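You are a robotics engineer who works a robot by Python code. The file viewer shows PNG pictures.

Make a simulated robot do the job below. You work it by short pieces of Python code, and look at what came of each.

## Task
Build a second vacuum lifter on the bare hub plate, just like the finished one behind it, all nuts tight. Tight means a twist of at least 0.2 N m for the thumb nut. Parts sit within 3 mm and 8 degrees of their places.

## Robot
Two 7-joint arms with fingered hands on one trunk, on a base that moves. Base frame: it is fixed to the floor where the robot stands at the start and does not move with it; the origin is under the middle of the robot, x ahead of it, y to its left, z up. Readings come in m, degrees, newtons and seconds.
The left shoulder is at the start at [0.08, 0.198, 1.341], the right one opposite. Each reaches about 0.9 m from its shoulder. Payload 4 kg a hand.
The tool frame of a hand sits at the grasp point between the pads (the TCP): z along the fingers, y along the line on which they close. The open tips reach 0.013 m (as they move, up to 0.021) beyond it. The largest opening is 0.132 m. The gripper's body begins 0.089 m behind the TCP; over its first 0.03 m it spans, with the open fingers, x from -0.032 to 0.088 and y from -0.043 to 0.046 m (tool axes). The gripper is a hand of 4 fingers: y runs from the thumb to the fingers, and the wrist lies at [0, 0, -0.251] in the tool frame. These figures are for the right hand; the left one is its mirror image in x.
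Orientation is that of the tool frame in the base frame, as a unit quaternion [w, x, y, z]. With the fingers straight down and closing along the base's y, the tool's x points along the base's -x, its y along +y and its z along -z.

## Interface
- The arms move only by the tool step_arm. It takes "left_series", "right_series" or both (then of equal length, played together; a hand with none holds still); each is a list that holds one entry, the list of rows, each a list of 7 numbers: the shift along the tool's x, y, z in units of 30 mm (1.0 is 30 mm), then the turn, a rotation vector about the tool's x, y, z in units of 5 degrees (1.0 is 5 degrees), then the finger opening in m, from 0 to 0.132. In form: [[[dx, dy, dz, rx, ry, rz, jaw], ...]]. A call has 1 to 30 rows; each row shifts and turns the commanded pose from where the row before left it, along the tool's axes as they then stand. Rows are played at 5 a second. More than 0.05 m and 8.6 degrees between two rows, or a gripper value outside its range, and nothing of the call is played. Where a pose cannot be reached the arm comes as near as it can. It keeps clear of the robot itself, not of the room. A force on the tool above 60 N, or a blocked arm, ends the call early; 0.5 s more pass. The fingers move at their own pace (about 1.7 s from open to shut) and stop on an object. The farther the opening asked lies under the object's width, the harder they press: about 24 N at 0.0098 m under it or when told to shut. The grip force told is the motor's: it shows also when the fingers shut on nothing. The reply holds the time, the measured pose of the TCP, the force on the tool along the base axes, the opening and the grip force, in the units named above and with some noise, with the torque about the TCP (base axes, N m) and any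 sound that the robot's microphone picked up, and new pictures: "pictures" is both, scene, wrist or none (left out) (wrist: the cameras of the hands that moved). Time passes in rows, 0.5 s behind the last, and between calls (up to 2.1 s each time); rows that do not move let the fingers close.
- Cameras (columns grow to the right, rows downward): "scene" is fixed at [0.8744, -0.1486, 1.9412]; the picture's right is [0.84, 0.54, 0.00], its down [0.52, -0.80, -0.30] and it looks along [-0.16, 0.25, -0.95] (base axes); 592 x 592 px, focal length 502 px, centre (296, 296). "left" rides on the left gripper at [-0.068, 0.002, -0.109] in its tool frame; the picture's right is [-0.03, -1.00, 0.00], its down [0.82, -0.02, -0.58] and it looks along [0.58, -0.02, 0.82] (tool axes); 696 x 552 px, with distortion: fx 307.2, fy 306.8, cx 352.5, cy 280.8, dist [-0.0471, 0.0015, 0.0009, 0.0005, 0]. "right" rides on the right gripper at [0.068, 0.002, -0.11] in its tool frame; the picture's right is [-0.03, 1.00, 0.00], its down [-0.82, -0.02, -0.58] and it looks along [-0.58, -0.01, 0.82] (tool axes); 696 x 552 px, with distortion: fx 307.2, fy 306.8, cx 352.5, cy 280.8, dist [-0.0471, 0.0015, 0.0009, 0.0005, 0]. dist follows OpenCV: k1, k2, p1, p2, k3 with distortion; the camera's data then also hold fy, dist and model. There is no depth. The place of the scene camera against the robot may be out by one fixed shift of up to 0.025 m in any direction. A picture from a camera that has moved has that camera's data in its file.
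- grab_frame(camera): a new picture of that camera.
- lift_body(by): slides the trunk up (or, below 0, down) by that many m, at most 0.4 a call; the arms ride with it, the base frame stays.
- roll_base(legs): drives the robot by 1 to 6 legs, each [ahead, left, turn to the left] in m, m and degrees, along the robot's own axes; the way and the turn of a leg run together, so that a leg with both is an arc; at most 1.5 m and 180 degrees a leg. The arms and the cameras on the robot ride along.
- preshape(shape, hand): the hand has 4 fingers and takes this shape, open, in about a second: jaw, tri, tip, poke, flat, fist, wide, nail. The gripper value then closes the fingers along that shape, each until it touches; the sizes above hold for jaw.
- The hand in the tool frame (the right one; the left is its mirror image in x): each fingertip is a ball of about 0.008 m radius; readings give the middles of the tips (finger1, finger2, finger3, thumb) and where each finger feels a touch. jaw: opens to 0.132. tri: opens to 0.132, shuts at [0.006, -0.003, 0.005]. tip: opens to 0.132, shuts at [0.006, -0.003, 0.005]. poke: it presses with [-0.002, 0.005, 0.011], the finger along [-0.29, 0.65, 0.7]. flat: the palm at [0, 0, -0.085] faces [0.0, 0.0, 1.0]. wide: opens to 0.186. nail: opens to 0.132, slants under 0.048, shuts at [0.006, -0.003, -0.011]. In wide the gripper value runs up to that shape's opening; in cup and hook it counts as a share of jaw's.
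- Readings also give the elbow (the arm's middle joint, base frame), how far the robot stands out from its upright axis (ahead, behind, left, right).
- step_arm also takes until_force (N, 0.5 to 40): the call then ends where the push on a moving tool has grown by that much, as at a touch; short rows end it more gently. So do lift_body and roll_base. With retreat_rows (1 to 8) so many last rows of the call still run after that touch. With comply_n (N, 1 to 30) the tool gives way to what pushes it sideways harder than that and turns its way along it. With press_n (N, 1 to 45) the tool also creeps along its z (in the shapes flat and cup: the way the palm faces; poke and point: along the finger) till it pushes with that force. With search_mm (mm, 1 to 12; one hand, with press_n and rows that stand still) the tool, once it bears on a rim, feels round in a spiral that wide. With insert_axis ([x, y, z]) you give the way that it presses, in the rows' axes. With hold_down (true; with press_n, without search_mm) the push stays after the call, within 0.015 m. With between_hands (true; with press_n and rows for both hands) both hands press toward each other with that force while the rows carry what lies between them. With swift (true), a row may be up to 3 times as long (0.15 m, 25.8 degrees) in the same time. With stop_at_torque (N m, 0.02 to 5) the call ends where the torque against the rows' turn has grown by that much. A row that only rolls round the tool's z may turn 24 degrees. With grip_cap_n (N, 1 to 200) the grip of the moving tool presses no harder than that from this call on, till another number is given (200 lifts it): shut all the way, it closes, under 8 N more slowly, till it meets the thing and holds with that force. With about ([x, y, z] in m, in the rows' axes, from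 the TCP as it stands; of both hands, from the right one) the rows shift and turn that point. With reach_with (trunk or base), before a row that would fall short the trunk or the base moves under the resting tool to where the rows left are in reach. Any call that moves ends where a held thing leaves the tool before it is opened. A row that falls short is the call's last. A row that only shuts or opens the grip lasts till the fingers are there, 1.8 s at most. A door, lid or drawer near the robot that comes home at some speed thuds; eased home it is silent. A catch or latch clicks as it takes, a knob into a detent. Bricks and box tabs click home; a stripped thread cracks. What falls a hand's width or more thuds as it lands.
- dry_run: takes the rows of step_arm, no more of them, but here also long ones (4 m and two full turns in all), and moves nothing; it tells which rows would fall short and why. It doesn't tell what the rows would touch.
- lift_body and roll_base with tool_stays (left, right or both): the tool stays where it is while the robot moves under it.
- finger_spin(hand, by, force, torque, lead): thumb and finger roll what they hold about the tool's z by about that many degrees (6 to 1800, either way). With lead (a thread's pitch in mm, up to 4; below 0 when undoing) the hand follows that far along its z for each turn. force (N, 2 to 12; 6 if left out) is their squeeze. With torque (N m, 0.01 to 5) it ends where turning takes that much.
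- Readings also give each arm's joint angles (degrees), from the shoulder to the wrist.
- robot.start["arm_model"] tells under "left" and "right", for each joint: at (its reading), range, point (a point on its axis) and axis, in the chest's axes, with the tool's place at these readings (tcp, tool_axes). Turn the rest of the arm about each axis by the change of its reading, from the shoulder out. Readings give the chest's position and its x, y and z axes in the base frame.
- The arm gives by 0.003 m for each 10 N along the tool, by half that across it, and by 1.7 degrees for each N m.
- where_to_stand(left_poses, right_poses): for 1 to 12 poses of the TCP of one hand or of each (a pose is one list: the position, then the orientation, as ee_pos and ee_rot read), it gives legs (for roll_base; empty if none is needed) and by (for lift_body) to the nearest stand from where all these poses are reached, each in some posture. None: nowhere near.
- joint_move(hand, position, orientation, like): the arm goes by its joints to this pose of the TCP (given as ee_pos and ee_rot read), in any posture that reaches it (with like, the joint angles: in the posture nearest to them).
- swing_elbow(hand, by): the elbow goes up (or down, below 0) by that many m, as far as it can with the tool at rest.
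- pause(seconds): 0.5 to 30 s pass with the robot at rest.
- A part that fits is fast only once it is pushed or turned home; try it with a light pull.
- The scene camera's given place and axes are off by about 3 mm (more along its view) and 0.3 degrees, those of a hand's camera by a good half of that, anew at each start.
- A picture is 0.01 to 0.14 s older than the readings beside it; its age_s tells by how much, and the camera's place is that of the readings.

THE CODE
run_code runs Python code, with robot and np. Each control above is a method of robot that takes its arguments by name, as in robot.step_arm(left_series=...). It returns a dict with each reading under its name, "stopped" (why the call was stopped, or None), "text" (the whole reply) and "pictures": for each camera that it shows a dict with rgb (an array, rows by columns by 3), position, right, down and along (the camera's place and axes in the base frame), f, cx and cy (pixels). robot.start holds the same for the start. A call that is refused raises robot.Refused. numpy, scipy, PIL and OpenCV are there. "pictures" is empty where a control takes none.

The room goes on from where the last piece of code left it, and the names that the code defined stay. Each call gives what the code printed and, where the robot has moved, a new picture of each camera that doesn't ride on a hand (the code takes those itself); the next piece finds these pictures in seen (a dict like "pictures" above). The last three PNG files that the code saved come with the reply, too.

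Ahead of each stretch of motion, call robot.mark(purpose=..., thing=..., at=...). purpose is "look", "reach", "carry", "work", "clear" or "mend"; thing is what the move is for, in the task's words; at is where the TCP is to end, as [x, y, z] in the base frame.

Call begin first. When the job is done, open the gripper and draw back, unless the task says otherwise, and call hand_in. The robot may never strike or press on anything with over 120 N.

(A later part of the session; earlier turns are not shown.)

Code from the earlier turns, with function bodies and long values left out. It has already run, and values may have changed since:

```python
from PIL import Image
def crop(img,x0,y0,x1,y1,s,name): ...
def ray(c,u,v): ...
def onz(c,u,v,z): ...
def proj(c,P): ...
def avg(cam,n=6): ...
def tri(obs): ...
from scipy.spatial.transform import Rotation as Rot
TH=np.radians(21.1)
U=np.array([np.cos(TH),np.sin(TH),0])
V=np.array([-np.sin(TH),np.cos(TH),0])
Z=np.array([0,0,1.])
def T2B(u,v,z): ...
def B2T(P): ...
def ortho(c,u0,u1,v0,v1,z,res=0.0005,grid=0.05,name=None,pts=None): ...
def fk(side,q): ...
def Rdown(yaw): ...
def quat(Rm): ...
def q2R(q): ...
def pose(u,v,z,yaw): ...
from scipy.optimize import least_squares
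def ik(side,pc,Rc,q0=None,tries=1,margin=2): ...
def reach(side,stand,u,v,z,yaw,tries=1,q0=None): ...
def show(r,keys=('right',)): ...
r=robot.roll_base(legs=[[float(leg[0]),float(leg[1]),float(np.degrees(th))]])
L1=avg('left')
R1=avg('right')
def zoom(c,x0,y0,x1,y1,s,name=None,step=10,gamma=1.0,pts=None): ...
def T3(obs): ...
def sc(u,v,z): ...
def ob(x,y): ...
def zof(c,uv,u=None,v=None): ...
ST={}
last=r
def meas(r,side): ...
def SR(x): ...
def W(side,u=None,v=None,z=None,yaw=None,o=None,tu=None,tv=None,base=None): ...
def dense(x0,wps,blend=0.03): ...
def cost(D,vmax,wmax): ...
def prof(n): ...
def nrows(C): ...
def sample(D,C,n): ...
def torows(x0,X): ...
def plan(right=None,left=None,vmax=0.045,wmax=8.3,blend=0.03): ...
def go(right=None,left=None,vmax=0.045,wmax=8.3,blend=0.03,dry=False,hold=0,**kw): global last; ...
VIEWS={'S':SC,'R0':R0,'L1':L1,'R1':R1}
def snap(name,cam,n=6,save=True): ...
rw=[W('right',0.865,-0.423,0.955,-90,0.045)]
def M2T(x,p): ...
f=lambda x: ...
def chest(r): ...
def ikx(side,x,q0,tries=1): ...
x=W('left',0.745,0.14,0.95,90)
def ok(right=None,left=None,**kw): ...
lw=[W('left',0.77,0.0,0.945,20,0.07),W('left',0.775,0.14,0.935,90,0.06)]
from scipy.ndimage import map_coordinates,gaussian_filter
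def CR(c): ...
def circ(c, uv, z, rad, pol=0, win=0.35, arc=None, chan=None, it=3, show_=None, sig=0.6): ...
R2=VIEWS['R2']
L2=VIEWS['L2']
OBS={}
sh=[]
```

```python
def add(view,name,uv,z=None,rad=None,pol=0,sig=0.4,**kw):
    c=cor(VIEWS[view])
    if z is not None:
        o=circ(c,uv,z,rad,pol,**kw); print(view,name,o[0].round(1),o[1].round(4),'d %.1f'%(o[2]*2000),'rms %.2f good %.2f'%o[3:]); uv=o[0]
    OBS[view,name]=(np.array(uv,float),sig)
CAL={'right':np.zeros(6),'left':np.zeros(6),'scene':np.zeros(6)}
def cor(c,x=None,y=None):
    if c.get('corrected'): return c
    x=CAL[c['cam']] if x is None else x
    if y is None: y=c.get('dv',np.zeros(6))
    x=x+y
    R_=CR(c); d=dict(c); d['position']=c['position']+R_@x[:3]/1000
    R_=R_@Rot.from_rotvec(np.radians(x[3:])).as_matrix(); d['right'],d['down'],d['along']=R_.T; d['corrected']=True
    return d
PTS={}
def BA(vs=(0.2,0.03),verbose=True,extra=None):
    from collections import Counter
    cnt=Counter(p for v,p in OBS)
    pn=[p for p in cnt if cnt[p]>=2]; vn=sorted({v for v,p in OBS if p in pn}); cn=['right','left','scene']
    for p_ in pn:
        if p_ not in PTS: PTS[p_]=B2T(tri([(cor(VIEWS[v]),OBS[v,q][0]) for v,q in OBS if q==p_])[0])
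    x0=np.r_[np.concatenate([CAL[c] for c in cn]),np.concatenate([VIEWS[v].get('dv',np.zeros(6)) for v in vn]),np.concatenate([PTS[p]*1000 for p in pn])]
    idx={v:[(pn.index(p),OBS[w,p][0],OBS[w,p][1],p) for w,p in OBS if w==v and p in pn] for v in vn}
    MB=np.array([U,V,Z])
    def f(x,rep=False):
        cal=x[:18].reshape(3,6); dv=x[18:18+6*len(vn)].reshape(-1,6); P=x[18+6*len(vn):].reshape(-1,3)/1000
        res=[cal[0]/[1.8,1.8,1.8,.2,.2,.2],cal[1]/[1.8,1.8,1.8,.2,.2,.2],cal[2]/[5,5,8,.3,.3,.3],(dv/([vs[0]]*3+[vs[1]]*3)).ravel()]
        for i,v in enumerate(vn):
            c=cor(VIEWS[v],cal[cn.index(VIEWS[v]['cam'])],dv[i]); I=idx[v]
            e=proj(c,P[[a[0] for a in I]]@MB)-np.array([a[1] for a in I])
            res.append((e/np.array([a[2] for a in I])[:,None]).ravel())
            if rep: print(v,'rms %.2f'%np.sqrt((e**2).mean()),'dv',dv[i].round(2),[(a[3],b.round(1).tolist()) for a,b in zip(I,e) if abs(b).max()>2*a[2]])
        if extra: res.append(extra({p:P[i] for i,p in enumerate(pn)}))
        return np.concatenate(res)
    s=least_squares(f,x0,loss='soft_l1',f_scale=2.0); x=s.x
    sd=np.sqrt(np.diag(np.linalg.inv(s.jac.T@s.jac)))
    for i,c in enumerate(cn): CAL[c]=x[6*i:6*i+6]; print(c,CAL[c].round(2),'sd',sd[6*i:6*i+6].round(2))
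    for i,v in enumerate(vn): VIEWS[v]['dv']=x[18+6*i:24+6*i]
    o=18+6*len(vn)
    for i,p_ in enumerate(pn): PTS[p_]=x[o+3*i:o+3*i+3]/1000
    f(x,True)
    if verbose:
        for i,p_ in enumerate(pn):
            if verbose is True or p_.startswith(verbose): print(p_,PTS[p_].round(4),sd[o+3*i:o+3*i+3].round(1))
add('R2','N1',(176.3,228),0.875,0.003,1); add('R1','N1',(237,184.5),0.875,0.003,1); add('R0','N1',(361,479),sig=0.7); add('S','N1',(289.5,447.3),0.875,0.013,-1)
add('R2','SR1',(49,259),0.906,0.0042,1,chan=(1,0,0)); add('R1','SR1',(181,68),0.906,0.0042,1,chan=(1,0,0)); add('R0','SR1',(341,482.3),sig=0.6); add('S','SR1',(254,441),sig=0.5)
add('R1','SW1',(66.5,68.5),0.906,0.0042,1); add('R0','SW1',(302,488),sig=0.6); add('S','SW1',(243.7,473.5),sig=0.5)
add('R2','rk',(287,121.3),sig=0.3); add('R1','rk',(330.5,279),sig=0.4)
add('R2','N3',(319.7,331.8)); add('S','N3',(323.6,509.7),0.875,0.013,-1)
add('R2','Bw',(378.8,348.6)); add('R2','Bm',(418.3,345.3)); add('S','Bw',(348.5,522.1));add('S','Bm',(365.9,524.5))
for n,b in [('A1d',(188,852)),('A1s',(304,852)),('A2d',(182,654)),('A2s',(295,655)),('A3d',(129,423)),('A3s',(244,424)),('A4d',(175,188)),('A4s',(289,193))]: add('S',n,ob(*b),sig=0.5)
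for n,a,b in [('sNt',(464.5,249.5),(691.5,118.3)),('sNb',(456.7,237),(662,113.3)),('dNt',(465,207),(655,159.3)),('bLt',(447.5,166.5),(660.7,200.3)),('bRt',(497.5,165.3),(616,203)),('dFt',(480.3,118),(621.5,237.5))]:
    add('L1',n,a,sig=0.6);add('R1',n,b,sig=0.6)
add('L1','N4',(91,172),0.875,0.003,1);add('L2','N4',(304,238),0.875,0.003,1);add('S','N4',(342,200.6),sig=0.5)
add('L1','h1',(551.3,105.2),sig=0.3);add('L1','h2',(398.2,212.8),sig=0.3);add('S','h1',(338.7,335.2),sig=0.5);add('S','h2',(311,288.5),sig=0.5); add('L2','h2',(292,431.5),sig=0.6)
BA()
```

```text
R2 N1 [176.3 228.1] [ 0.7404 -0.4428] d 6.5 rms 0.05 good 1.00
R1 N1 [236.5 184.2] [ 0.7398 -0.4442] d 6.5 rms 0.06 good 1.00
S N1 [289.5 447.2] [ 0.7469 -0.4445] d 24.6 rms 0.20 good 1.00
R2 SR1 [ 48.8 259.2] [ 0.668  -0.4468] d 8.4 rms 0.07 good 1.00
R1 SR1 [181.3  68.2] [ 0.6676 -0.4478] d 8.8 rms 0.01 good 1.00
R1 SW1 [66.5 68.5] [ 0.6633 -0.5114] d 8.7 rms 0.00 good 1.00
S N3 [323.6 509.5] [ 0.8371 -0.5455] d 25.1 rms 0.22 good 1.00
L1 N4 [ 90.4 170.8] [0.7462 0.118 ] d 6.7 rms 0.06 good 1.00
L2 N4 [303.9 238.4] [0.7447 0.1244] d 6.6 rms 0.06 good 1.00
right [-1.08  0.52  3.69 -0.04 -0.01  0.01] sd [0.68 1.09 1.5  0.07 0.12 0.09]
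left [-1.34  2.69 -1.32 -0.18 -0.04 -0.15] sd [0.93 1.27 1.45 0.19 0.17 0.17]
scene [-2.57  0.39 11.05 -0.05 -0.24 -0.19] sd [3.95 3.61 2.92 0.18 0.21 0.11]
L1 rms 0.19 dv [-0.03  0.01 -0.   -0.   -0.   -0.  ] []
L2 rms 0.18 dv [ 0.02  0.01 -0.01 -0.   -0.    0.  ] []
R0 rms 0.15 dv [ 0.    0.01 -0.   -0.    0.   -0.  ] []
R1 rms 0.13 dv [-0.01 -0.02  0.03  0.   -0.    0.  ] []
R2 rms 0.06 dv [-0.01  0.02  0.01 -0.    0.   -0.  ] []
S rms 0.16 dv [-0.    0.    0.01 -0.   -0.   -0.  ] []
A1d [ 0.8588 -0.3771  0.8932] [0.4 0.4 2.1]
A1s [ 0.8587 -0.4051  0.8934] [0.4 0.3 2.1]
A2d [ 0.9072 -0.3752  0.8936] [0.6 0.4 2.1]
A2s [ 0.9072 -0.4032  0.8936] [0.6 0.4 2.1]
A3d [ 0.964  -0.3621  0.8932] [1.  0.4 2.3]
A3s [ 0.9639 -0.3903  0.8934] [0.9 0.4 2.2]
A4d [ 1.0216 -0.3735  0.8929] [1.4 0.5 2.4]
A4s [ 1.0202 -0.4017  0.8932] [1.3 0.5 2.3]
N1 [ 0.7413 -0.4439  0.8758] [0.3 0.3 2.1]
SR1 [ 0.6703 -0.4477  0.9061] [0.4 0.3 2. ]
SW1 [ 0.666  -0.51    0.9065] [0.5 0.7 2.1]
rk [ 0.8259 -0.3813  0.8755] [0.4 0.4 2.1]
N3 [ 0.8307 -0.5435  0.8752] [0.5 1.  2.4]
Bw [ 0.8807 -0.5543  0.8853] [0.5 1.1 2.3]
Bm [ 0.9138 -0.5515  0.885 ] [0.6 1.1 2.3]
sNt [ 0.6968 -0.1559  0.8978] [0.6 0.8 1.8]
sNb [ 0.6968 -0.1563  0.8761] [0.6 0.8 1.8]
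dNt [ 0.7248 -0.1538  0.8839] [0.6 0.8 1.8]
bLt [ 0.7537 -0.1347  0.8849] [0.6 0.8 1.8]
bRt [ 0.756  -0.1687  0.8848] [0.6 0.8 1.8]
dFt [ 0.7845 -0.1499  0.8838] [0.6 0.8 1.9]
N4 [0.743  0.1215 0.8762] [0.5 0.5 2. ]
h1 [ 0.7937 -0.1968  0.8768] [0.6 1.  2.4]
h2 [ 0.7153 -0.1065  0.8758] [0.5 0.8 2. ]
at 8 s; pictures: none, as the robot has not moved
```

```python
NOM={'right':np.array([0.068,0.002,-0.110]),'left':np.array([-0.068,0.002,-0.109])}
CRT={'right':Rot.from_euler('xyz',[-35.27,0.0,91.44],degrees=True).as_matrix(),'left':Rot.from_euler('xyz',[-35.29,0.0,-91.46],degrees=True).as_matrix()}
def toolpose(c):
    s=c['cam']; Rt=CR(VIEWS[c] if isinstance(c,str) else c)@CRT[s].T
    return c['position']-Rt@NOM[s],Rt
def toolcam(c,x=None):
    s=c['cam']; d=dict(c); d['position']=NOM[s]; d['right'],d['down'],d['along']=CRT[s].T; d['dv']=np.zeros(6); d.pop('corrected',None)
    return cor(d,x)
def ballpts(c,C,rad=0.008,n=48):
    d=C-c['position']; D=np.linalg.norm(d); d/=D; a=np.cross(d,[0,1,0]);a/=np.linalg.norm(a);b=np.cross(d,a)
    t=np.linspace(0,2*np.pi,n,endpoint=False); rr=rad*np.sqrt(1-(rad/D)**2)
    return proj(c,C-d*rad**2/D+rr*(np.cos(t)[:,None]*a+np.sin(t)[:,None]*b))
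print(R2['r']['right_fingertips'], B2T(toolpose(R2)[0]), B2T(toolpose(L2)[0]))
tc=toolcam(R2)
zoom(R2,240,180,470,330,5,'a.png',pts=np.vstack([ballpts(tc,np.array(f)) for f in R2['r']['right_fingertips']]),gamma=0.6);
pts=np.vstack([ballpts(tc,np.array(f)) for f in R1['r']['right_fingertips']])
Image.fromarray(np.hstack([zoom(R1,120,180,235,330,5,pts=pts,gamma=0.6),zoom(R1,490,180,605,330,5,pts=pts,gamma=0.6)])).save('b.png')
```

```text
[[0.0176, 0.0293, 0.0054], [-0.0191, 0.0297, 0.0048], [-0.0179, -0.0295, 0.0054], [0.018, -0.0295, 0.0048]] [ 0.86210142 -0.4230819   0.95614616] [0.77370293 0.14312584 0.93185788]
at 8 s; pictures: a.png, b.png
```

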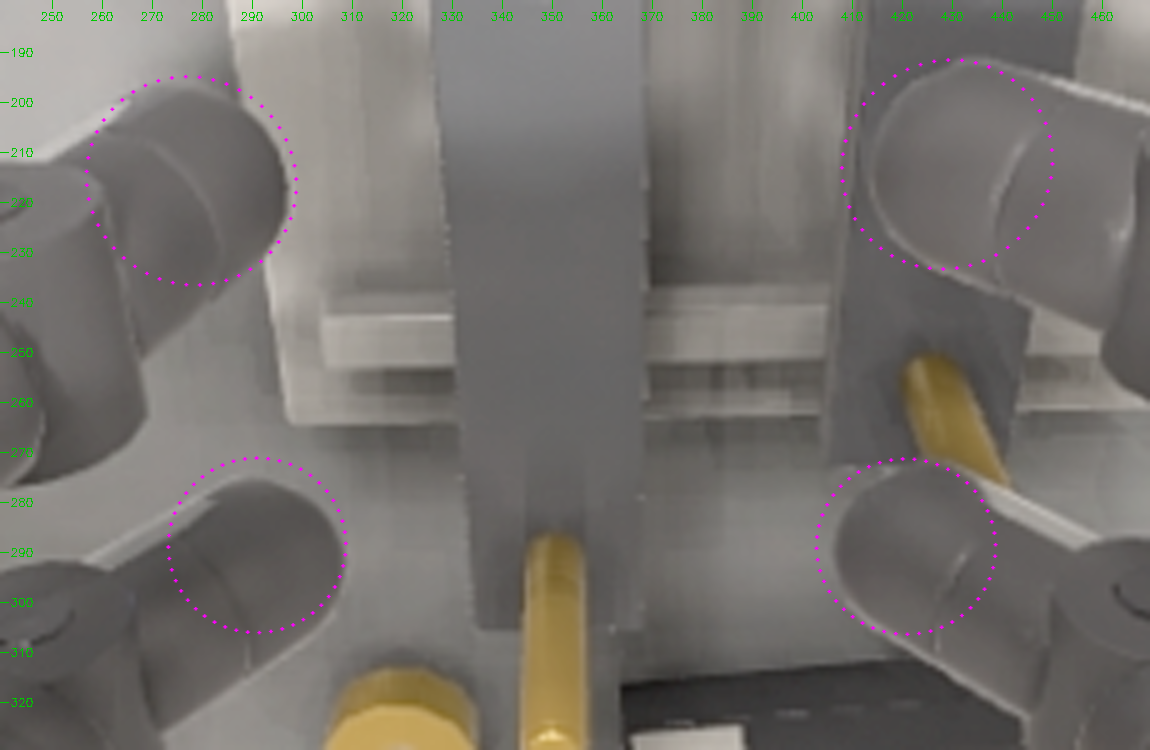

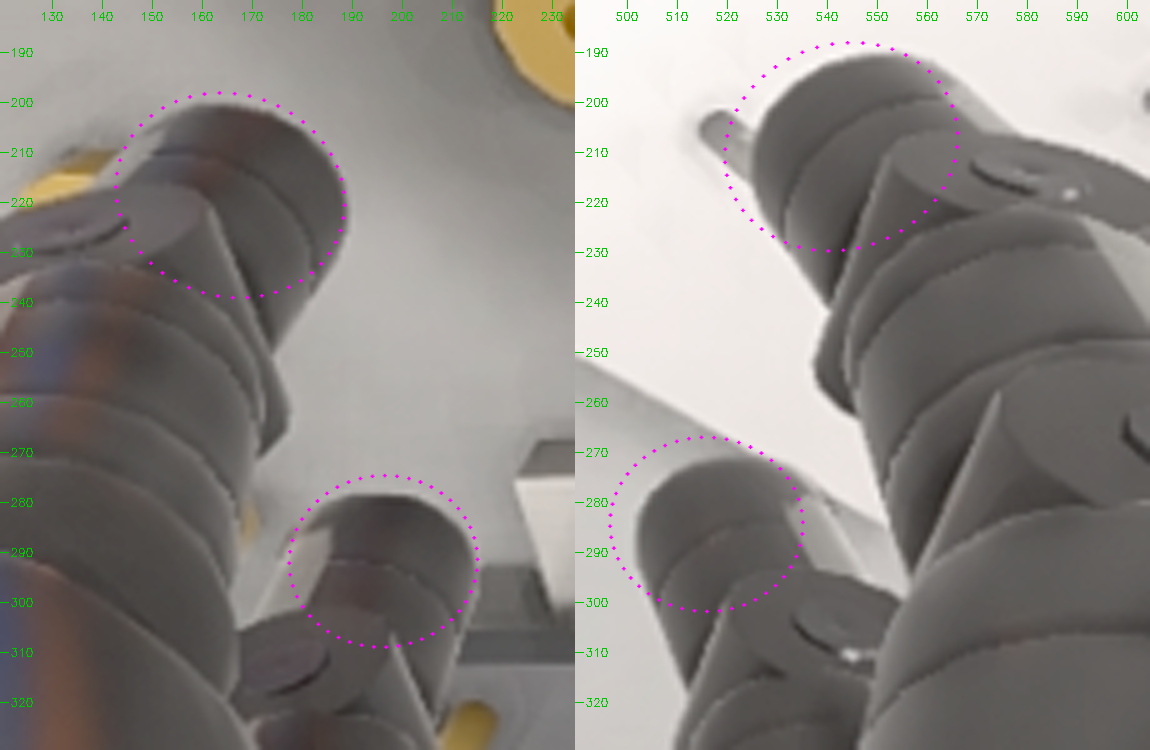

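```python
def truepose(side):
    c=dict(robot.grab_frame(camera=side)['pictures'][side]); c['cam']=side
    return toolpose(c)
def sync(side):
    p_,Rt=truepose(side); M=Rot.from_euler('z',-TH).as_matrix()@Rt@np.diag([-1.,1,-1])
    zz=M[:,2]; tv_=np.cross([0,0,1],zz); Ry=Rot.from_rotvec(-tv_).as_matrix()@M
    yaw=np.degrees(np.arctan2(Ry[1,0],Ry[0,0])); yaw+=360*np.round((ST[side][3]-yaw)/360)
    ST[side][:6]=np.r_[B2T(p_),yaw,np.degrees(tv_[:2])]
    return ST[side].round(4)
def WW(side,u=None,v=None,z=None,yaw=None,o=None,base=None): return W(side,u,v,z,yaw,o,0,0,base)
def grip(side,o,n=1,**kw):
    global last
    last=robot.step_arm(**{side+'_series':[[[0,0,0,0,0,0,float(o)]]*n]},**kw); ST[side][6]=o; show(last,(side,)); return last
c1=cor(R1);P=B2T(onz(c1,346.2,310.2,0.8934)); print(P,zof(c1,(346.2,303.3),P[0]), B2T(onz(c1,347,330.5,0.8934)))
print(sync('right'),sync('left'))
robot.mark(purpose='reach',thing='first long arm',at=list(T2B(0.8588,-0.421,0.8955)))
go([WW('right',0.8588,-0.421,0.925,-90.1,0.04),WW('right',0.8588,-0.421,0.8955,-90.1,0.04)],vmax=0.02)
print(sync('right'))
snap('R3','right');
```

```text
[ 0.84638139 -0.36827665  0.8934    ] [ 0.8464 -0.3684  0.8841] [ 0.87045075 -0.36835672  0.8934    ]
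[ 8.62100e-01 -4.23100e-01  9.56100e-01 -8.97949e+01  4.57000e-02
 -5.37000e-02  4.50000e-02] [ 7.73700e-01  1.43100e-01  9.31900e-01  9.01127e+01  3.63000e-02
 -9.06000e-02  6.00000e-02]
t 8.7 stop None
 right T[ 0.8584 -0.4213  0.8964] rpy[ -0.2   0.1 -90.3] F[-0.3  1.1  0.8] M[ 0.02 -0.02  0.04] open 0.0398 grip 0.0 q[  2 -14  56  67 126 141 124]
  | right joints allow a turn about the tool's z of: [60.0, -310.0]
  err mm right [-0.4 -0.3  0.9] rows 4
[ 8.59800e-01 -4.21700e-01  8.94800e-01 -9.03684e+01  1.22400e-01
  1.92100e-01  4.00000e-02]
at 9 s; pictures: scene, R3.png
```

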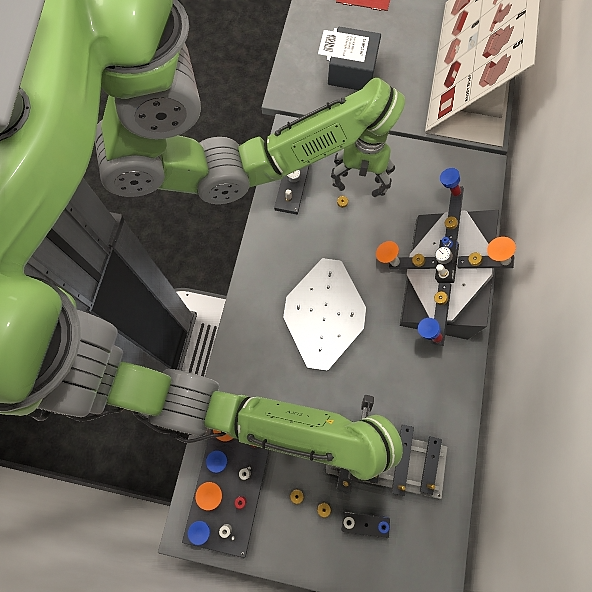

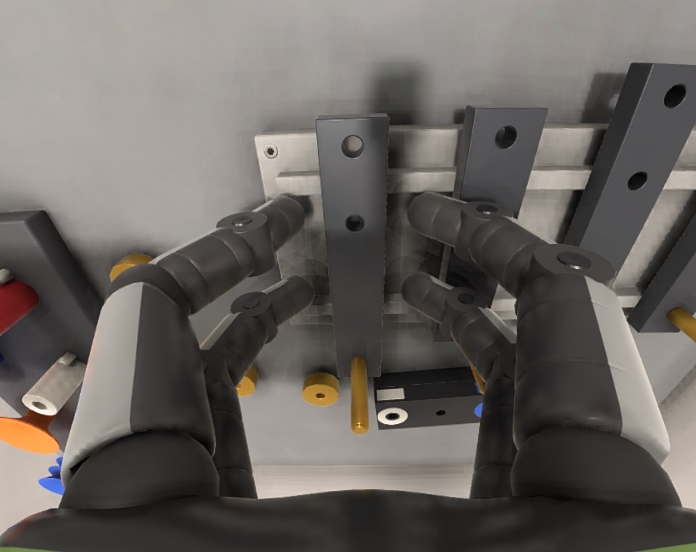

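```python
def auto(view,names,rad,pol=1,**kw):
    for n in names:
        c=cor(VIEWS[view]); uv=proj(c,T2B(*PTS[n]))[0]; add(view,n,uv,PTS[n][2],rad,pol,**kw)
auto('R3',['A1d','A1s','A2d','A3d','A3s'],0.0036,sig=0.3)
auto('R3',['N3'],0.003); auto('R3',['Bm','Bw'],0.004); auto('R3',['SW1'],0.0042); auto('R3',['rk'],0.0012)
BA(verbose=('A1','N1','dN'))
robot.mark(purpose='reach',thing='first long arm',at=list(T2B(0.8588,-0.421,0.8955)))
grip('right',0.012); print(last['right_fingertips'], [k for k in last if 'touch' in k])
snap('R4','right');
```

```text
R3 A1d [352.4 146. ] [ 0.8603 -0.3781] d 7.5 rms 0.06 good 1.00
R3 A1s [354.4 222.8] [ 0.8602 -0.406 ] d 7.1 rms 0.06 good 1.00
R3 A2d [498.2 135.5] [ 0.9084 -0.3758] d 7.3 rms 0.49 good 0.58
R3 A3d [674.5  95.8] [ 0.964  -0.3635] d 6.8 rms 0.05 good 1.00
R3 A3s [636.8 180.5] [ 0.9637 -0.3912] d 6.8 rms 0.06 good 1.00
R3 N3 [319.9 395.3] [ 0.8324 -0.5425] d 5.9 rms 0.09 good 1.00
R3 Bm [440.3 412.4] [ 0.9145 -0.5503] d 6.2 rms 0.11 good 1.00
R3 Bw [392.  416.1] [ 0.8818 -0.553 ] d 9.2 rms 0.08 good 1.00
R3 SW1 [ 38.6 405.3] [ 0.6713 -0.508 ] d 7.6 rms 0.11 good 0.56
R3 rk [265.8 148.8] [ 0.8262 -0.3814] d 2.9 rms 0.11 good 0.56
right [-1.87  0.2   4.14 -0.03  0.09  0.1 ] sd [0.6  1.1  1.51 0.06 0.12 0.09]
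left [-1.21  2.6  -1.47 -0.17 -0.04 -0.17] sd [0.93 1.27 1.47 0.19 0.17 0.17]
scene [-2.83 -0.22  8.89 -0.09 -0.23 -0.17] sd [3.95 3.57 2.84 0.18 0.21 0.11]
L1 rms 0.19 dv [-0.04  0.01 -0.01 -0.   -0.   -0.01] []
L2 rms 0.18 dv [ 0.03  0.01 -0.01 -0.    0.    0.  ] []
R0 rms 0.39 dv [-0.01 -0.06  0.04  0.02 -0.    0.  ] []
R1 rms 0.18 dv [-0.01 -0.07  0.13  0.   -0.01  0.02] []
R2 rms 0.35 dv [ 0.51  0.25  0.32 -0.01  0.    0.01] [('A2d', [0.8, -0.4]), ('rk', [-1.1, -0.5])]
R3 rms 0.49 dv [-0.52 -0.09 -0.98 -0.01  0.01 -0.04] [('rk', [1.5, 1.2])]
S rms 0.18 dv [-0. -0.  0. -0. -0. -0.] []
A1d [ 0.8592 -0.3777  0.8922] [0.4 0.3 2. ]
A1s [ 0.859  -0.4057  0.8924] [0.4 0.3 2. ]
N1 [ 0.7413 -0.4444  0.8746] [0.4 0.4 2. ]
dNt [ 0.725  -0.154   0.8836] [0.6 0.8 1.8]
t 9.8 stop None
 right T[ 0.8583 -0.4215  0.8959] rpy[ -0.3   0.2 -90.3] F[ 0.9 -1.3  0.8] M[ 0.04 -0.03  0.03] open 0.0216 grip 23.0 q[  2 -14  56  67 126 140 124]
  | right joints allow a turn about the tool's z of: [60.0, -310.0]
[[0.0183, 0.0171, 0.0047], [-0.018, 0.017, 0.0042], [-0.018, -0.017, 0.0055], [0.018, -0.0177, 0.0038]] ['right_touch']
at 10 s; pictures: scene, R4.png
```

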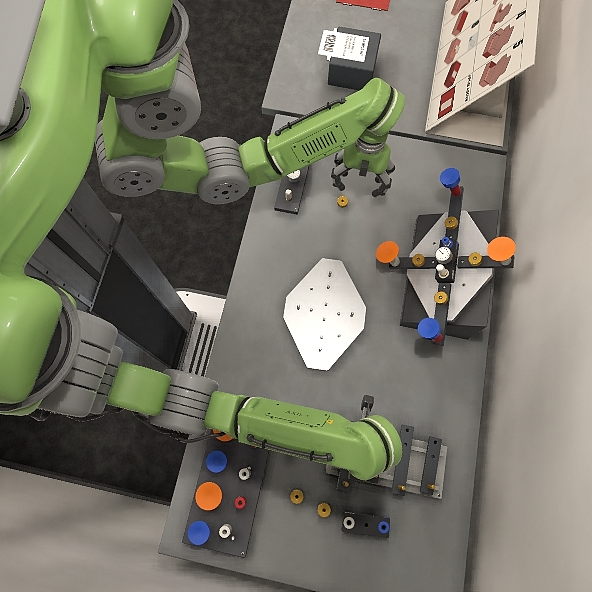

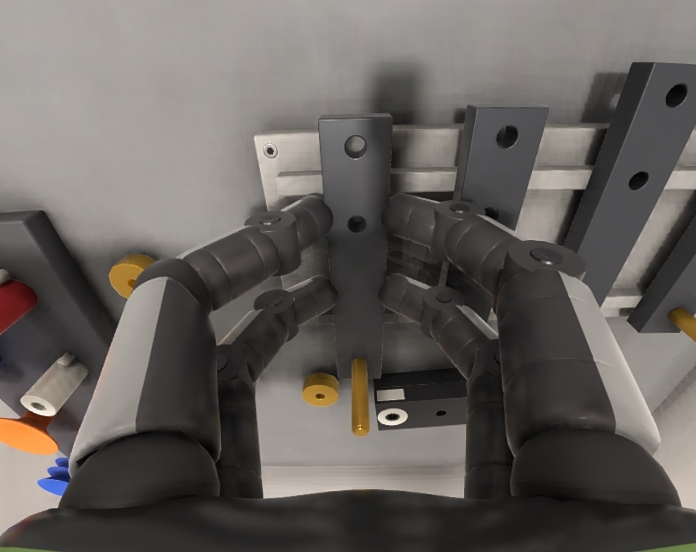

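```python
print(last['right_touch'],sync('right'))
def circ2(c,uv,z,rad,pol=1,srch=0.003,**kw):
    # coarse search for the centre first, then the fine fit
    chan=kw.get('chan'); g=c['rgb'].astype(float); g=g.mean(2) if chan is None else g@np.array(chan,float); g=gaussian_filter(g,0.8)
    C=B2T(onz(c,uv[0],uv[1],z))[:2]; arc=kw.get('arc'); ang=np.radians(np.arange(0,360,15) if arc is None else np.arange(arc[0],arc[1],10)); dirs=np.stack([np.cos(ang),np.sin(ang)],1)
    o=np.arange(-srch,srch+1e-9,0.0003); O=np.stack(np.meshgrid(o,o),-1).reshape(-1,2)+C
    def val(rr):
        P=O[:,None,:]+dirs*rr; q=proj(c,(P[...,0,None]*U+P[...,1,None]*V+z*Z).reshape(-1,3)); return map_coordinates(g,[q[:,1],q[:,0]],order=1,mode='nearest').reshape(len(O),-1)
    d=val(rad+0.0006)-val(rad-0.0006); d=abs(d) if pol==0 else d*pol
    k=(np.sign(d)*np.sqrt(abs(d))).sum(1).argmax()
    kw.setdefault('win',min(0.3,0.0012/rad))
    return circ(c,proj(c,T2B(*O[k],z))[0],z,rad,pol,**kw)
def add(view,name,uv,z=None,rad=None,pol=0,sig=0.4,**kw):
    c=cor(VIEWS[view])
    if z is not None:
        o=circ2(c,uv,z,rad,pol,**kw); print(view,name,o[0].round(1),o[1].round(4),'d %.1f'%(o[2]*2000),'rms %.2f good %.2f'%o[3:]); uv=o[0]
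        if o[4]<0.7: print('  dropped'); OBS.pop((view,name),None); return
    OBS[view,name]=(np.array(uv,float),sig)
auto('R3',['A2d'],0.0036,sig=0.3);auto('R3',['SW1'],0.0042); add('R3','rk',(270.5,151.3))
BA(verbose=('A1','N1','dN'))
robot.mark(purpose='carry',thing='first long arm',at=list(T2B(0.7617,-0.2545,0.89)))
wp=[WW('right',z=0.945),WW('right',0.787,-0.258,0.935,-86.2)]
if ok(wp): go(wp,vmax=0.04); print(sync('right')); snap('R5','right')
```

```text
[[0.0192, 0.012, 0.0054], [-0.0186, 0.0119, 0.0043], [-0.0185, -0.0123, 0.0045], [0.0175, -0.0118, 0.0041]] [ 8.59700e-01 -4.21800e-01  8.94300e-01 -9.03513e+01  1.56900e-01
  1.75800e-01  1.20000e-02]
R3 A2d [505.3 137. ] [ 0.9105 -0.3759] d 7.2 rms 0.05 good 1.00
R3 SW1 [ 39.1 405.2] [ 0.6666 -0.5105] d 8.2 rms 0.10 good 1.00
right [-2.07  0.19  4.18 -0.05  0.11  0.09] sd [0.62 1.11 1.52 0.06 0.12 0.09]
left [-1.18  2.58 -1.51 -0.17 -0.04 -0.17] sd [0.93 1.27 1.47 0.19 0.17 0.17]
scene [-2.78 -0.03  8.86 -0.08 -0.23 -0.16] sd [3.95 3.57 2.86 0.18 0.21 0.11]
L1 rms 0.19 dv [-0.04  0.01 -0.01 -0.   -0.   -0.01] []
L2 rms 0.18 dv [ 0.03  0.01 -0.01 -0.    0.    0.  ] []
R0 rms 0.35 dv [-0.01 -0.06  0.04  0.02 -0.    0.  ] []
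R1 rms 0.22 dv [-0.   -0.07  0.13  0.   -0.01  0.02] [('A2d', [-0.0, 0.9])]
R2 rms 0.90 dv [ 0.62  0.27  0.33 -0.02  0.01  0.01] [('A2d', [4.7, 0.1])]
R3 rms 0.45 dv [-0.65 -0.09 -1.31 -0.    0.   -0.04] [('A2d', [-1.9, -0.1])]
S rms 0.26 dv [-0. -0.  0. -0. -0. -0.] [('A2d', [1.1, 0.1])]
A1d [ 0.859  -0.3776  0.8924] [0.4 0.4 2. ]
A1s [ 0.8589 -0.4057  0.8926] [0.4 0.4 2. ]
N1 [ 0.7414 -0.4445  0.8746] [0.4 0.4 2. ]
dNt [ 0.725  -0.154   0.8836] [0.6 0.8 1.8]
7 ['every row is in reach']
t 12.0 stop None
 right T[ 0.787  -0.2572  0.9367] rpy[  0.1  -0.4 -86.2] F[-0.  -0.3 -0.5] M[ 0.03  0.03 -0.04] open 0.0216 grip 22.7 q[-25 -25  66  73 116 152 138]
  | right joints allow a turn about the tool's z of: [40.0, -320.0]
  err mm right [-0.   0.8  1.7] rows 8
[ 7.85700e-01 -2.57200e-01  9.35200e-01 -8.61878e+01 -3.10000e-01
 -6.96000e-02  1.20000e-02]
at 12 s; pictures: scene, R5.png
```

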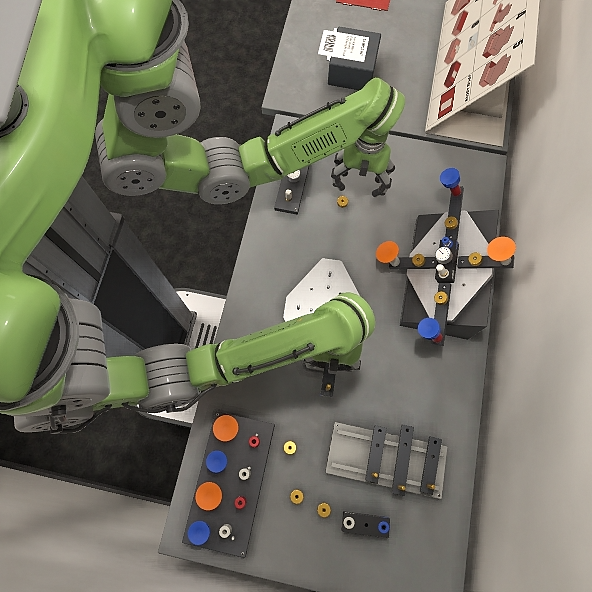

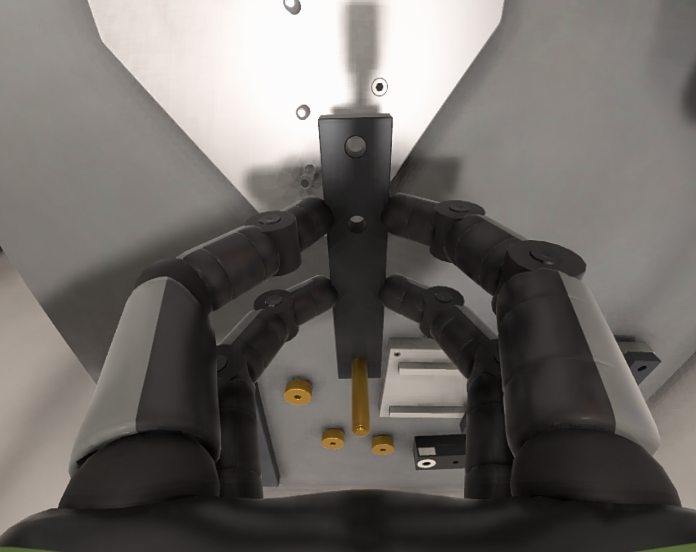

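```python
R5=VIEWS['R5']
OBS.pop(('R3','A2d'))
auto('R5',['N1','N3'],0.003); auto('R5',['Bw'],0.0045); add('R5','h1',(379.5,87),0.876,0.002,1,sig=0.3); add('R5','rk',(396.5,354),sig=0.6)
zoom(R5,270,0,410,240,5,'a.png',gamma=0.9);
BA(vs=(1.0,0.1),verbose=('A1','N1','dN','h1'))
for k,c in VIEWS.items():
    if c['cam']!='scene':
        d=np.array(c['r'][c['cam']+'_ee_pos'])-toolpose(c)[0]
        print(k,'ee-cam',(B2T(d)*1000).round(1),'BA',(B2T(CR(c)@c.get('dv',np.zeros(6))[:3])).round(1), 'rot',np.degrees(B2T(Rot.from_matrix(q2R(c['r'][c['cam']+'_ee_rot'])@toolpose(c)[1].T).as_rotvec())).round(2),B2T(CR(c)@c.get('dv',np.zeros(6))[3:]).round(2))
```

```text
R5 N1 [297.1 396.6] [ 0.7408 -0.4445] d 5.8 rms 0.08 good 1.00
R5 N3 [382.6 449.5] [ 0.8304 -0.5461] d 6.0 rms 0.12 good 1.00
R5 Bw [426.  463.3] [ 0.8805 -0.5567] d 8.6 rms 0.11 good 1.00
R5 h1 [379.1  86.6] [ 0.7943 -0.1987] d 3.3 rms 0.03 good 1.00
right [-1.56  0.28  3.38 -0.04 -0.03  0.02] sd [0.86 1.23 1.63 0.11 0.14 0.13]
left [-1.06  2.21 -1.63 -0.11  0.02 -0.09] sd [1.17 1.52 1.56 0.19 0.17 0.17]
scene [-2.71  1.2   9.74 -0.03 -0.2  -0.11] sd [4.01 3.68 3.66 0.19 0.22 0.15]
L1 rms 0.18 dv [-0.61  0.27 -0.24  0.    0.01 -0.04] []
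L2 rms 0.15 dv [ 0.27  0.31 -0.22 -0.03 -0.01  0.02] []
R0 rms 0.19 dv [-0.02 -0.24  0.14  0.03 -0.    0.  ] []
R1 rms 0.12 dv [-0.18 -0.2   0.95  0.01 -0.03  0.04] []
R2 rms 0.10 dv [ 0.45  0.56  1.23 -0.03  0.01  0.04] []
R3 rms 0.06 dv [-0.89  0.33 -0.84 -0.02 -0.02 -0.04] []
R5 rms 0.13 dv [ 0.12 -0.35 -0.52  0.    0.03 -0.04] []
S rms 0.14 dv [-0.1   0.05  0.13 -0.   -0.02 -0.01] []
A1d [ 0.8589 -0.378   0.8923] [0.8 0.8 2.1]
A1s [ 0.8587 -0.4061  0.8927] [0.8 0.8 2.1]
N1 [ 0.7411 -0.4448  0.875 ] [0.8 0.8 2.1]
dNt [ 0.7251 -0.1543  0.8829] [0.9 1.1 2. ]
h1 [ 0.7945 -0.1977  0.8756] [0.8 1.  2.5]
R0 ee-cam [1.4 0.7 0.1] BA [-0.1  0.  -0.2] rot [-0.   -0.   -0.02] [ 0.01  0.03 -0.  ]
L1 ee-cam [-0.3  0.1  2.1] BA [-0.1  0.6  0.4] rot [-0.01  0.02  0.  ] [ 0.01 -0.    0.04]
R1 ee-cam [ 1.6  0.9 -0.4] BA [ 0.4 -0.2 -0.9] rot [-0.03  0.09 -0.03] [-0.    0.01 -0.05]
R2 ee-cam [ 0.6 -0.3  0.1] BA [ 0.4 -1.2 -0.7] rot [-0.05  0.06  0.04] [-0.03 -0.03 -0.02]
L2 ee-cam [ 0.8 -2.   1.5] BA [ 0.3 -0.1  0.4] rot [ 0.06  0.16 -0.02] [-0.03 -0.   -0.02]
R3 ee-cam [-1.4  0.5  1.6] BA [-0.9  0.2  0.9] rot [0.   0.03 0.05] [-0.02  0.04  0.01]
R4 ee-cam [-1.4  0.4  1.6] BA [0. 0. 0.] rot [0.06 0.11 0.03] [0. 0. 0.]
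R5 ee-cam [1.2 0.1 1.5] BA [0.1 0.6 0.2] rot [-0.13 -0.11 -0.  ] [ 0.   -0.    0.06]
at 12 s; pictures: a.png
```

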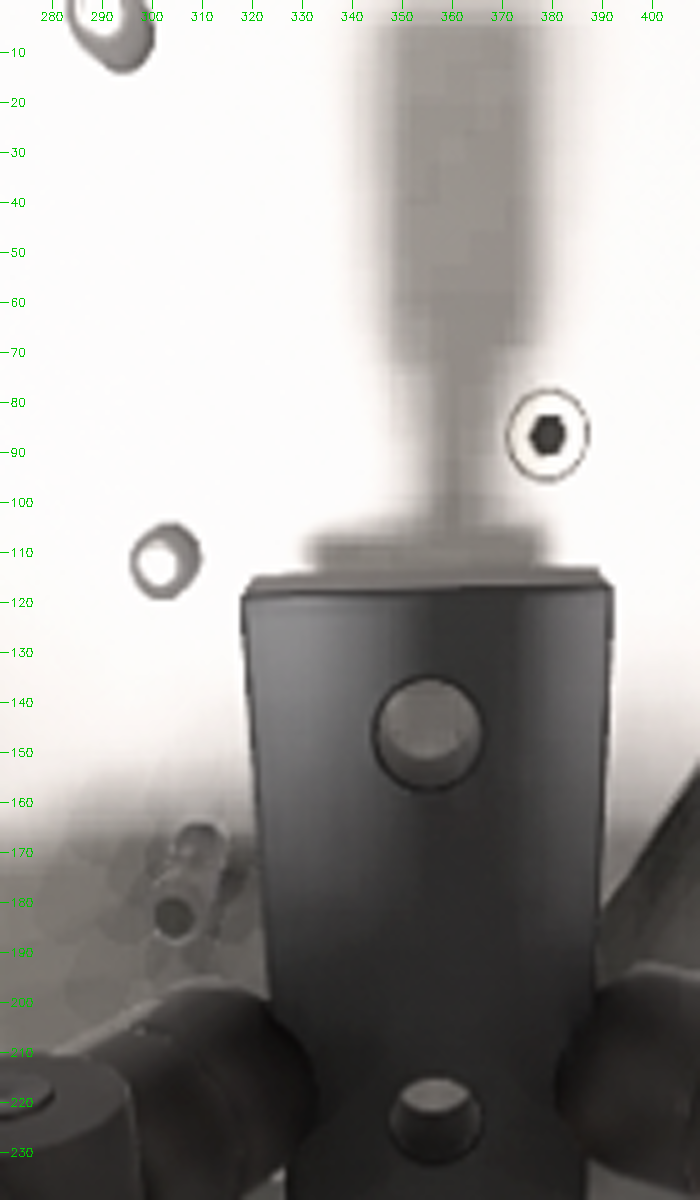

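```python
def fuse(c):
    if c['cam']!='scene' and not c.get('fused'):
        d=np.array(c['r'][c['cam']+'_ee_pos'])-toolpose(c)[0]; c['position']=c['position']+d/2; c['fused']=True
for c in VIEWS.values(): fuse(c)
add('R5','dRt',(301,112),0.8835,0.002,-1,sig=0.3,srch=0.001); add('R5','sRt',(304.3,183),0.897,0.002,1,sig=0.3,srch=0.001); add('R5','bRt',(290.3,1.5),sig=0.8)
add('L1','dRt',(554.5,164.5),sig=0.6); add('L1','sRt',(606.5,169.5),sig=0.6); add('L1','sLt',(347.7,177),sig=0.4); add('L1','dLt',(388,168),sig=0.6); add('L1','sFt',(499.3,66.3),sig=0.3)
add('L2','sLt',(322,432),sig=1.0)
BA(vs=(0.6,0.05),verbose=('s','d','b','h'))
c=cor(R5)
for n,uv in dict(d=(355.3,146.3),s=(356.6,223.6)).items():
    for z in (0.932,0.934): print(n,z,circ2(c,uv,z,0.0036,1 if n=='s' else 0,srch=0.001))
for n,z in (('sLt',PTS['sRt'][2]),('sFt',PTS['sRt'][2]),('dLt',PTS['dRt'][2])): print(n,B2T(onz(cor(L1),*OBS['L1',n][0],z)).round(4))
```

```text
R5 dRt [301.2 112.4] [ 0.7594 -0.2093] d 3.4 rms 0.03 good 1.00
R5 sRt [304.3 183. ] [ 0.7613 -0.2382] d 3.8 rms 0.03 good 1.00
right [-1.79  0.2   3.14 -0.06  0.    0.02] sd [0.65 1.06 1.44 0.08 0.12 0.1 ]
left [-1.35  1.93 -1.87 -0.15  0.03 -0.09] sd [1.   1.3  1.45 0.19 0.17 0.15]
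scene [-2.58  1.61 11.42 -0.   -0.21 -0.13] sd [3.93 3.55 3.06 0.18 0.21 0.12]
L1 rms 0.19 dv [-0.25  0.06 -0.07  0.    0.01 -0.02] []
L2 rms 0.90 dv [ 0.1   0.13 -0.11 -0.01 -0.01  0.01] [('sLt', [-2.2, 0.3])]
R0 rms 0.21 dv [ 0.05 -0.05  0.04  0.01  0.   -0.  ] []
R1 rms 0.12 dv [-0.12 -0.14  0.33  0.   -0.02  0.03] []
R2 rms 0.10 dv [ 0.2   0.44  0.58 -0.01  0.    0.02] []
R3 rms 0.07 dv [-0.19  0.13 -0.73 -0.01 -0.   -0.02] []
R5 rms 0.11 dv [-0.12 -0.34  0.    0.01  0.01 -0.02] []
S rms 0.15 dv [-0.04  0.02  0.05 -0.   -0.01 -0.  ] []
sNt [ 0.6972 -0.1564  0.8979] [0.7 0.8 1.8]
sNb [ 0.6972 -0.1568  0.8762] [0.7 0.8 1.9]
dNt [ 0.7253 -0.1543  0.8839] [0.7 0.8 1.8]
bLt [ 0.7542 -0.1351  0.8848] [0.7 0.8 1.9]
bRt [ 0.7566 -0.1692  0.8848] [0.6 0.7 1.8]
dFt [ 0.7852 -0.1503  0.8838] [0.6 0.8 1.9]
h1 [ 0.7946 -0.1978  0.8764] [0.6 0.7 2. ]
h2 [ 0.716  -0.1067  0.8764] [0.7 0.9 2.1]
dRt [ 0.7592 -0.2093  0.8846] [0.7 0.7 2.2]
sRt [ 0.7609 -0.2384  0.8965] [0.7 1.  2.4]
sLt [ 0.7486 -0.0674  0.8974] [0.7 0.9 2.2]
d 0.932 (array([354.59468468, 146.87884326]), array([ 0.78366459, -0.21361023]), np.float64(0.0035905538620905415), np.float64(0.15991369044411097), np.float64(1.0))
d 0.934 (array([354.60751073, 146.87597413]), array([ 0.7836366 , -0.21319081]), np.float64(0.003528043189461724), np.float64(0.15654153595999865), np.float64(1.0))
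s 0.932 (array([356.7592979 , 226.54375191]), array([ 0.78587838, -0.24341762]), np.float64(0.002936991228203407), np.float64(0.19732467123867015), np.float64(0.8541666666666666))
s 0.934 (array([356.77000084, 226.58225766]), array([ 0.78581118, -0.24247803]), np.float64(0.0028886354956009033), np.float64(0.18400023564542128), np.float64(0.8541666666666666))
sLt [ 0.7482 -0.0674  0.8965]
sFt [ 0.8132 -0.1495  0.8965]
dLt [ 0.7517 -0.0946  0.8846]
at 12 s; pictures: none, as the robot has not moved
```

```python
HUB=np.array([755.3,-152.3,876.0,3.9,58,30,28,17,21.5,8.0,8.7,42,43])  # cu,cv,z,yaw,dl,ds,sp,b,hs,hd,hb,hx,hy (mm)
def hubpts(h):
    cu,cv,z,yaw,dl,ds,sp,b,hs,hd,hb,hx,hy=h
    loc={'dLt':(0,dl,hd),'dRt':(0,-dl,hd),'sLt':(0,dl+sp,hs),'sRt':(0,-dl-sp,hs),'dFt':(ds,0,hd),'dNt':(-ds,0,hd),'sFt':(ds+sp,0,hs),'sNt':(-ds-sp,0,hs),'bLt':(0,b,hb),'bRt':(0,-b,hb),'h1':(hx,-hy,0.2),'h2':(-hx,hy,0.2),'sNb':(-ds-sp,0,0)}
    c_,s_=np.cos(np.radians(yaw)),np.sin(np.radians(yaw))
    return {k:np.array([cu+c_*a[0]-s_*a[1],cv+s_*a[0]+c_*a[1],z+a[2]])/1000 for k,a in loc.items()}
def BA(vs=(0.6,0.05),verbose=(),quiet=False):
    global HUB
    from collections import Counter
    from scipy.sparse import lil_matrix
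    cnt=Counter(p for v,p in OBS); hn=list(hubpts(HUB))
    pn=[p for p in cnt if cnt[p]>=2 and p not in hn]; an=pn+hn; vn=sorted({v for v,p in OBS if p in an}); cn=['right','left','scene']
    for p_ in pn:
        if p_ not in PTS: PTS[p_]=B2T(tri([(cor(VIEWS[v]),OBS[v,q][0]) for v,q in OBS if q==p_])[0])
    x0=np.r_[np.concatenate([CAL[c] for c in cn]),HUB,np.concatenate([VIEWS[v].get('dv',np.zeros(6)) for v in vn]),np.concatenate([PTS[p]*1000 for p in pn])]
    idx={v:[(an.index(p),OBS[w,p][0],OBS[w,p][1],p) for w,p in OBS if w==v and p in an] for v in vn}
    ix={v:(np.array([a[0] for a in I]),np.array([a[1] for a in I]),np.array([a[2] for a in I])[:,None]) for v,I in idx.items()}
    MB=np.array([U,V,Z]); o0=18+len(HUB); o=o0+6*len(vn)
    def f(x,rep=False):
        cal=x[:18].reshape(3,6); dv=x[o0:o].reshape(-1,6); P=np.vstack([x[o:].reshape(-1,3)/1000,list(hubpts(x[18:o0]).values())])@MB
        res=[cal[0]/[1.8,1.8,1.8,.2,.2,.2],cal[1]/[1.8,1.8,1.8,.2,.2,.2],cal[2]/[5,5,8,.3,.3,.3],(dv/([vs[0]]*3+[vs[1]]*3)).ravel(),[(x[24]-28)/0.3]]
        for i,v in enumerate(vn):
            c=cor(VIEWS[v],cal[cn.index(VIEWS[v]['cam'])],dv[i]); a,b,sg=ix[v]
            e=proj(c,P[a])-b; res.append((e/sg).ravel())
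            if rep:
                bad=[(a[3],b.round(1).tolist()) for a,b in zip(idx[v],e) if abs(b).max()>2.5*a[2]]
                if bad or (not quiet) or v==list(VIEWS)[-1]: print(v,'rms %.2f'%np.sqrt((e**2).mean()),'dv',dv[i].round(2),bad)
        return np.concatenate(res)
    s=least_squares(f,x0,loss='soft_l1',f_scale=2.0,max_nfev=30); x=s.x
    sd=np.sqrt(np.diag(np.linalg.pinv(s.jac.T@s.jac)))
    for i,c in enumerate(cn):
        CAL[c]=x[6*i:6*i+6]
        if not quiet or i==0: print(c,CAL[c].round(2),'sd',sd[6*i:6*i+6].round(2))
    HUB=x[18:o0]; print('HUB',HUB.round(2))
    for i,v in enumerate(vn): VIEWS[v]['dv']=x[o0+6*i:o0+6+6*i]
    for i,p_ in enumerate(pn): PTS[p_]=x[o+3*i:o+3*i+3]/1000
    PTS.update(hubpts(HUB))
    f(x,True)
    for i,p_ in enumerate(pn):
        if verbose is True or (verbose and p_.startswith(verbose)): print(p_,PTS[p_].round(4),sd[o+3*i:o+3*i+3].round(1))
np.set_printoptions(suppress=True,linewidth=170)
OBS.pop(('L2','sLt'))
add('L1','sLb',(348,167),sig=1); OBS.pop(('L1','sLb'))
BA()
R4=VIEWS['R4']
c=dict(cor(R5)); c4=dict(c); c4['rgb']=R4['rgb']
for cc in (c,c4):
  for n,uv in dict(d=(355.3,146.3),s=(356.6,223.6)).items():
    print(n,circ(cc,uv,0.933,0.0036,1,win=0.15), B2T(onz(cc,*uv,0.933)))
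print(PTS['dRt'],PTS['sRt'],B2T(onz(c,*OBS['R5','dRt'][0],PTS['dRt'][2])),B2T(onz(c,*OBS['R5','sRt'][0],PTS['sRt'][2])))
Image.fromarray(np.hstack([zoom(R4,310,105,400,245,6,gamma=0.6),zoom(R5,310,105,400,245,6,gamma=0.6)])).save('a.png')
```

```text
right [-1.92  0.24  3.36 -0.07  0.05  0.07] sd [0.64 1.03 1.43 0.08 0.11 0.09]
left [-1.89  1.55 -2.26 -0.28  0.22 -0.04] sd [0.98 1.26 1.45 0.18 0.16 0.13]
scene [-2.59  1.63 12.11 -0.01 -0.21 -0.13] sd [3.93 3.53 2.93 0.18 0.21 0.12]
HUB [ 755.38 -152.61  876.58    4.03   57.23   30.     28.08   17.12   22.52    7.92    8.85   36.08   48.23]
L1 rms 0.39 dv [-0.29  0.04 -0.11 -0.01  0.02 -0.01] []
L2 rms 0.24 dv [ 0.09  0.12 -0.1  -0.01 -0.    0.01] []
R0 rms 0.19 dv [ 0.09 -0.08  0.06  0.01  0.01 -0.  ] []
R1 rms 0.20 dv [-0.16 -0.06  0.15  0.01 -0.02  0.05] []
R2 rms 0.09 dv [ 0.14  0.36  0.52 -0.01  0.    0.01] []
R3 rms 0.08 dv [-0.19  0.1  -0.85 -0.01 -0.   -0.03] []
R5 rms 0.24 dv [-0.08 -0.29  0.29  0.    0.02 -0.02] []
S rms 0.15 dv [-0.04  0.02  0.05 -0.   -0.01 -0.  ] []
d (array([355.62689825, 146.31274306]), array([ 0.78404538, -0.21351511]), np.float64(0.004058951448251293), np.float64(0.05590105526996582), np.float64(1.0)) [ 0.78394759 -0.21351239  0.933     ]
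s (array([356.44611703, 222.71140526]), array([ 0.78568508, -0.24153865]), np.float64(0.004312954491773227), np.float64(0.06354458024412576), np.float64(0.7916666666666666)) [ 0.78577842 -0.2419054   0.933     ]
d (array([355.22097954, 146.26041499]), array([ 0.78390813, -0.21350389]), np.float64(0.003826774033493674), np.float64(0.05704375482393546), np.float64(1.0)) [ 0.78394759 -0.21351239  0.933     ]
s (array([356.49162002, 223.91844222]), array([ 0.78572753, -0.24204751]), np.float64(0.00362690064996832), np.float64(0.028028940558462098), np.float64(1.0)) [ 0.78577842 -0.2419054   0.933     ]
[ 0.7594084  -0.20970801  0.88450943] [ 0.7613839  -0.23771908  0.89910264] [ 0.759348   -0.20961461  0.88450943] [ 0.76142176 -0.23782335  0.89910264]
at 12 s; pictures: a.png
```

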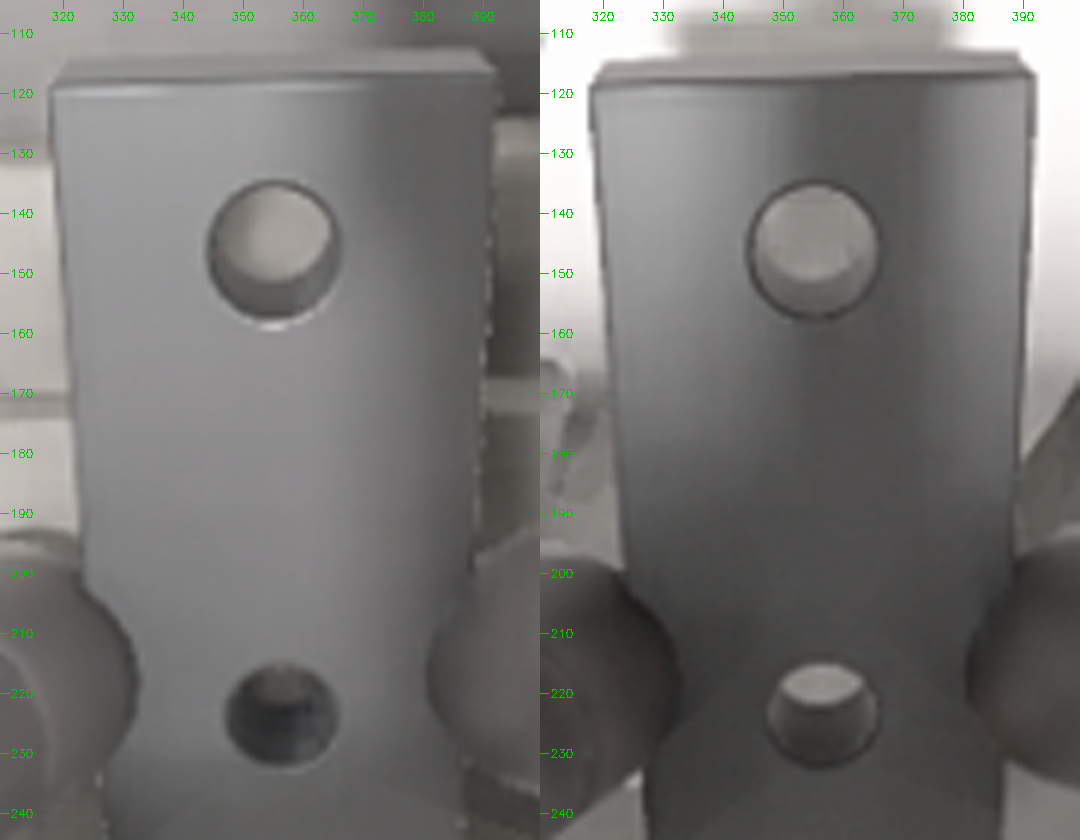

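```python
def snap(name,cam,n=6,save=True):
    c=avg(cam,n); c['cam']=cam; c['r']=last; fuse(c); VIEWS[name]=c
    if save: Image.fromarray(c['rgb']).save(name+'.png')
    return c
def viewpose(c):
    d=cor(c,np.zeros(6)); return toolpose(d)
def setpose(side,p_,Rt):
    M=Rot.from_euler('z',-TH).as_matrix()@Rt@np.diag([-1.,1,-1])
    zz=M[:,2]; tv_=np.cross([0,0,1],zz); Ry=Rot.from_rotvec(-tv_).as_matrix()@M
    yaw=np.degrees(np.arctan2(Ry[1,0],Ry[0,0])); yaw+=360*np.round((ST[side][3]-yaw)/360)
    ST[side][:6]=np.r_[B2T(p_),yaw,np.degrees(tv_[:2])]
    return ST[side].round(4)
def setview(c): return setpose(c['cam'],*viewpose(c))
def sync(side):
    p_,Rt=truepose(side); return setpose(side,(p_+np.array(last[side+'_ee_pos']))/2,Rt)
def intool(c,P):
    p_,Rt=viewpose(c); return Rt.T@(T2B(*P)-p_)
def put(side,pt,P,yaw,o=None,tu=0,tv=0):
    x=W(side,yaw=yaw,o=o,tu=tu,tv=tv); x[:3]=np.array(P)-B2T(SR(x)@pt); return x
def barpose(c,uvd,uvs,verbose=True):
    cc=cor(c); z=B2T(viewpose(c)[0])[2]-0.002
    for _ in range(3):
        D=B2T(onz(cc,*uvd,z));S_=B2T(onz(cc,*uvs,z)); k=0.02808/np.linalg.norm(D-S_); z=cc['position'][2]-(cc['position'][2]-z)*k
    d,s=intool(c,D),intool(c,S_); print('holes in tool',(d*1000).round(1),(s*1000).round(1)); return d,s
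def barplace(d,s,slot,ztop,yaw0):
    D,S_=PTS['d'+slot+'t'],PTS['s'+slot+'t']
    a=B2T(SR(W('right',yaw=yaw0,tu=0,tv=0))@(s-d)); b=S_-D
    dy=np.degrees(np.arctan2(a[0]*b[1]-a[1]*b[0],a[:2]@b[:2]))
    P=0.35*D+0.65*S_; P[2]=ztop
    return put('right',0.35*d+0.65*s,P,yaw0+dy)
print(setview(R5))
bd,bs=barpose(R5,(355.3,146.3),(356.5,223.7))
x=barplace(bd,bs,'R',0.899+0.0095+0.004,-86); print(x.round(4))
go([W('right',z=x[2]+0.008,base=x),x],vmax=0.015,blend=0.008)
R6=snap('R6','right'); print(B2T(viewpose(R6)[0]))
zoom(R6,290,60,420,250,5,'a.png',gamma=0.7,pts=proj(cor(R6),[T2B(*PTS[k]) for k in ('dRt','sRt','h1')]));
```

```text
[  0.7863  -0.2571   0.9355 -86.1606  -0.31    -0.069    0.012 ]
holes in tool [44.   0.5  0.7] [15.9  0.4  0.9]
[  0.7621  -0.2536   0.9133 -85.7431   0.       0.       0.012 ]
t 13.3 stop None
 right T[ 0.7617 -0.2551  0.9151] rpy[ -0.1   0.2 -85.7] F[ 0.6  0.7 -0.9] M[0.01 0.03 0.01] open 0.0216 grip 22.8 q[-27 -28  60  80 119 149 142]
  | right joints allow a turn about the tool's z of: [40.0, -330.0]
  err mm right [-0.4 -1.5  1.8] rows 4
[ 0.76217106 -0.25426646  0.91346689]
at 13 s; pictures: scene, R6.png, a.png
```

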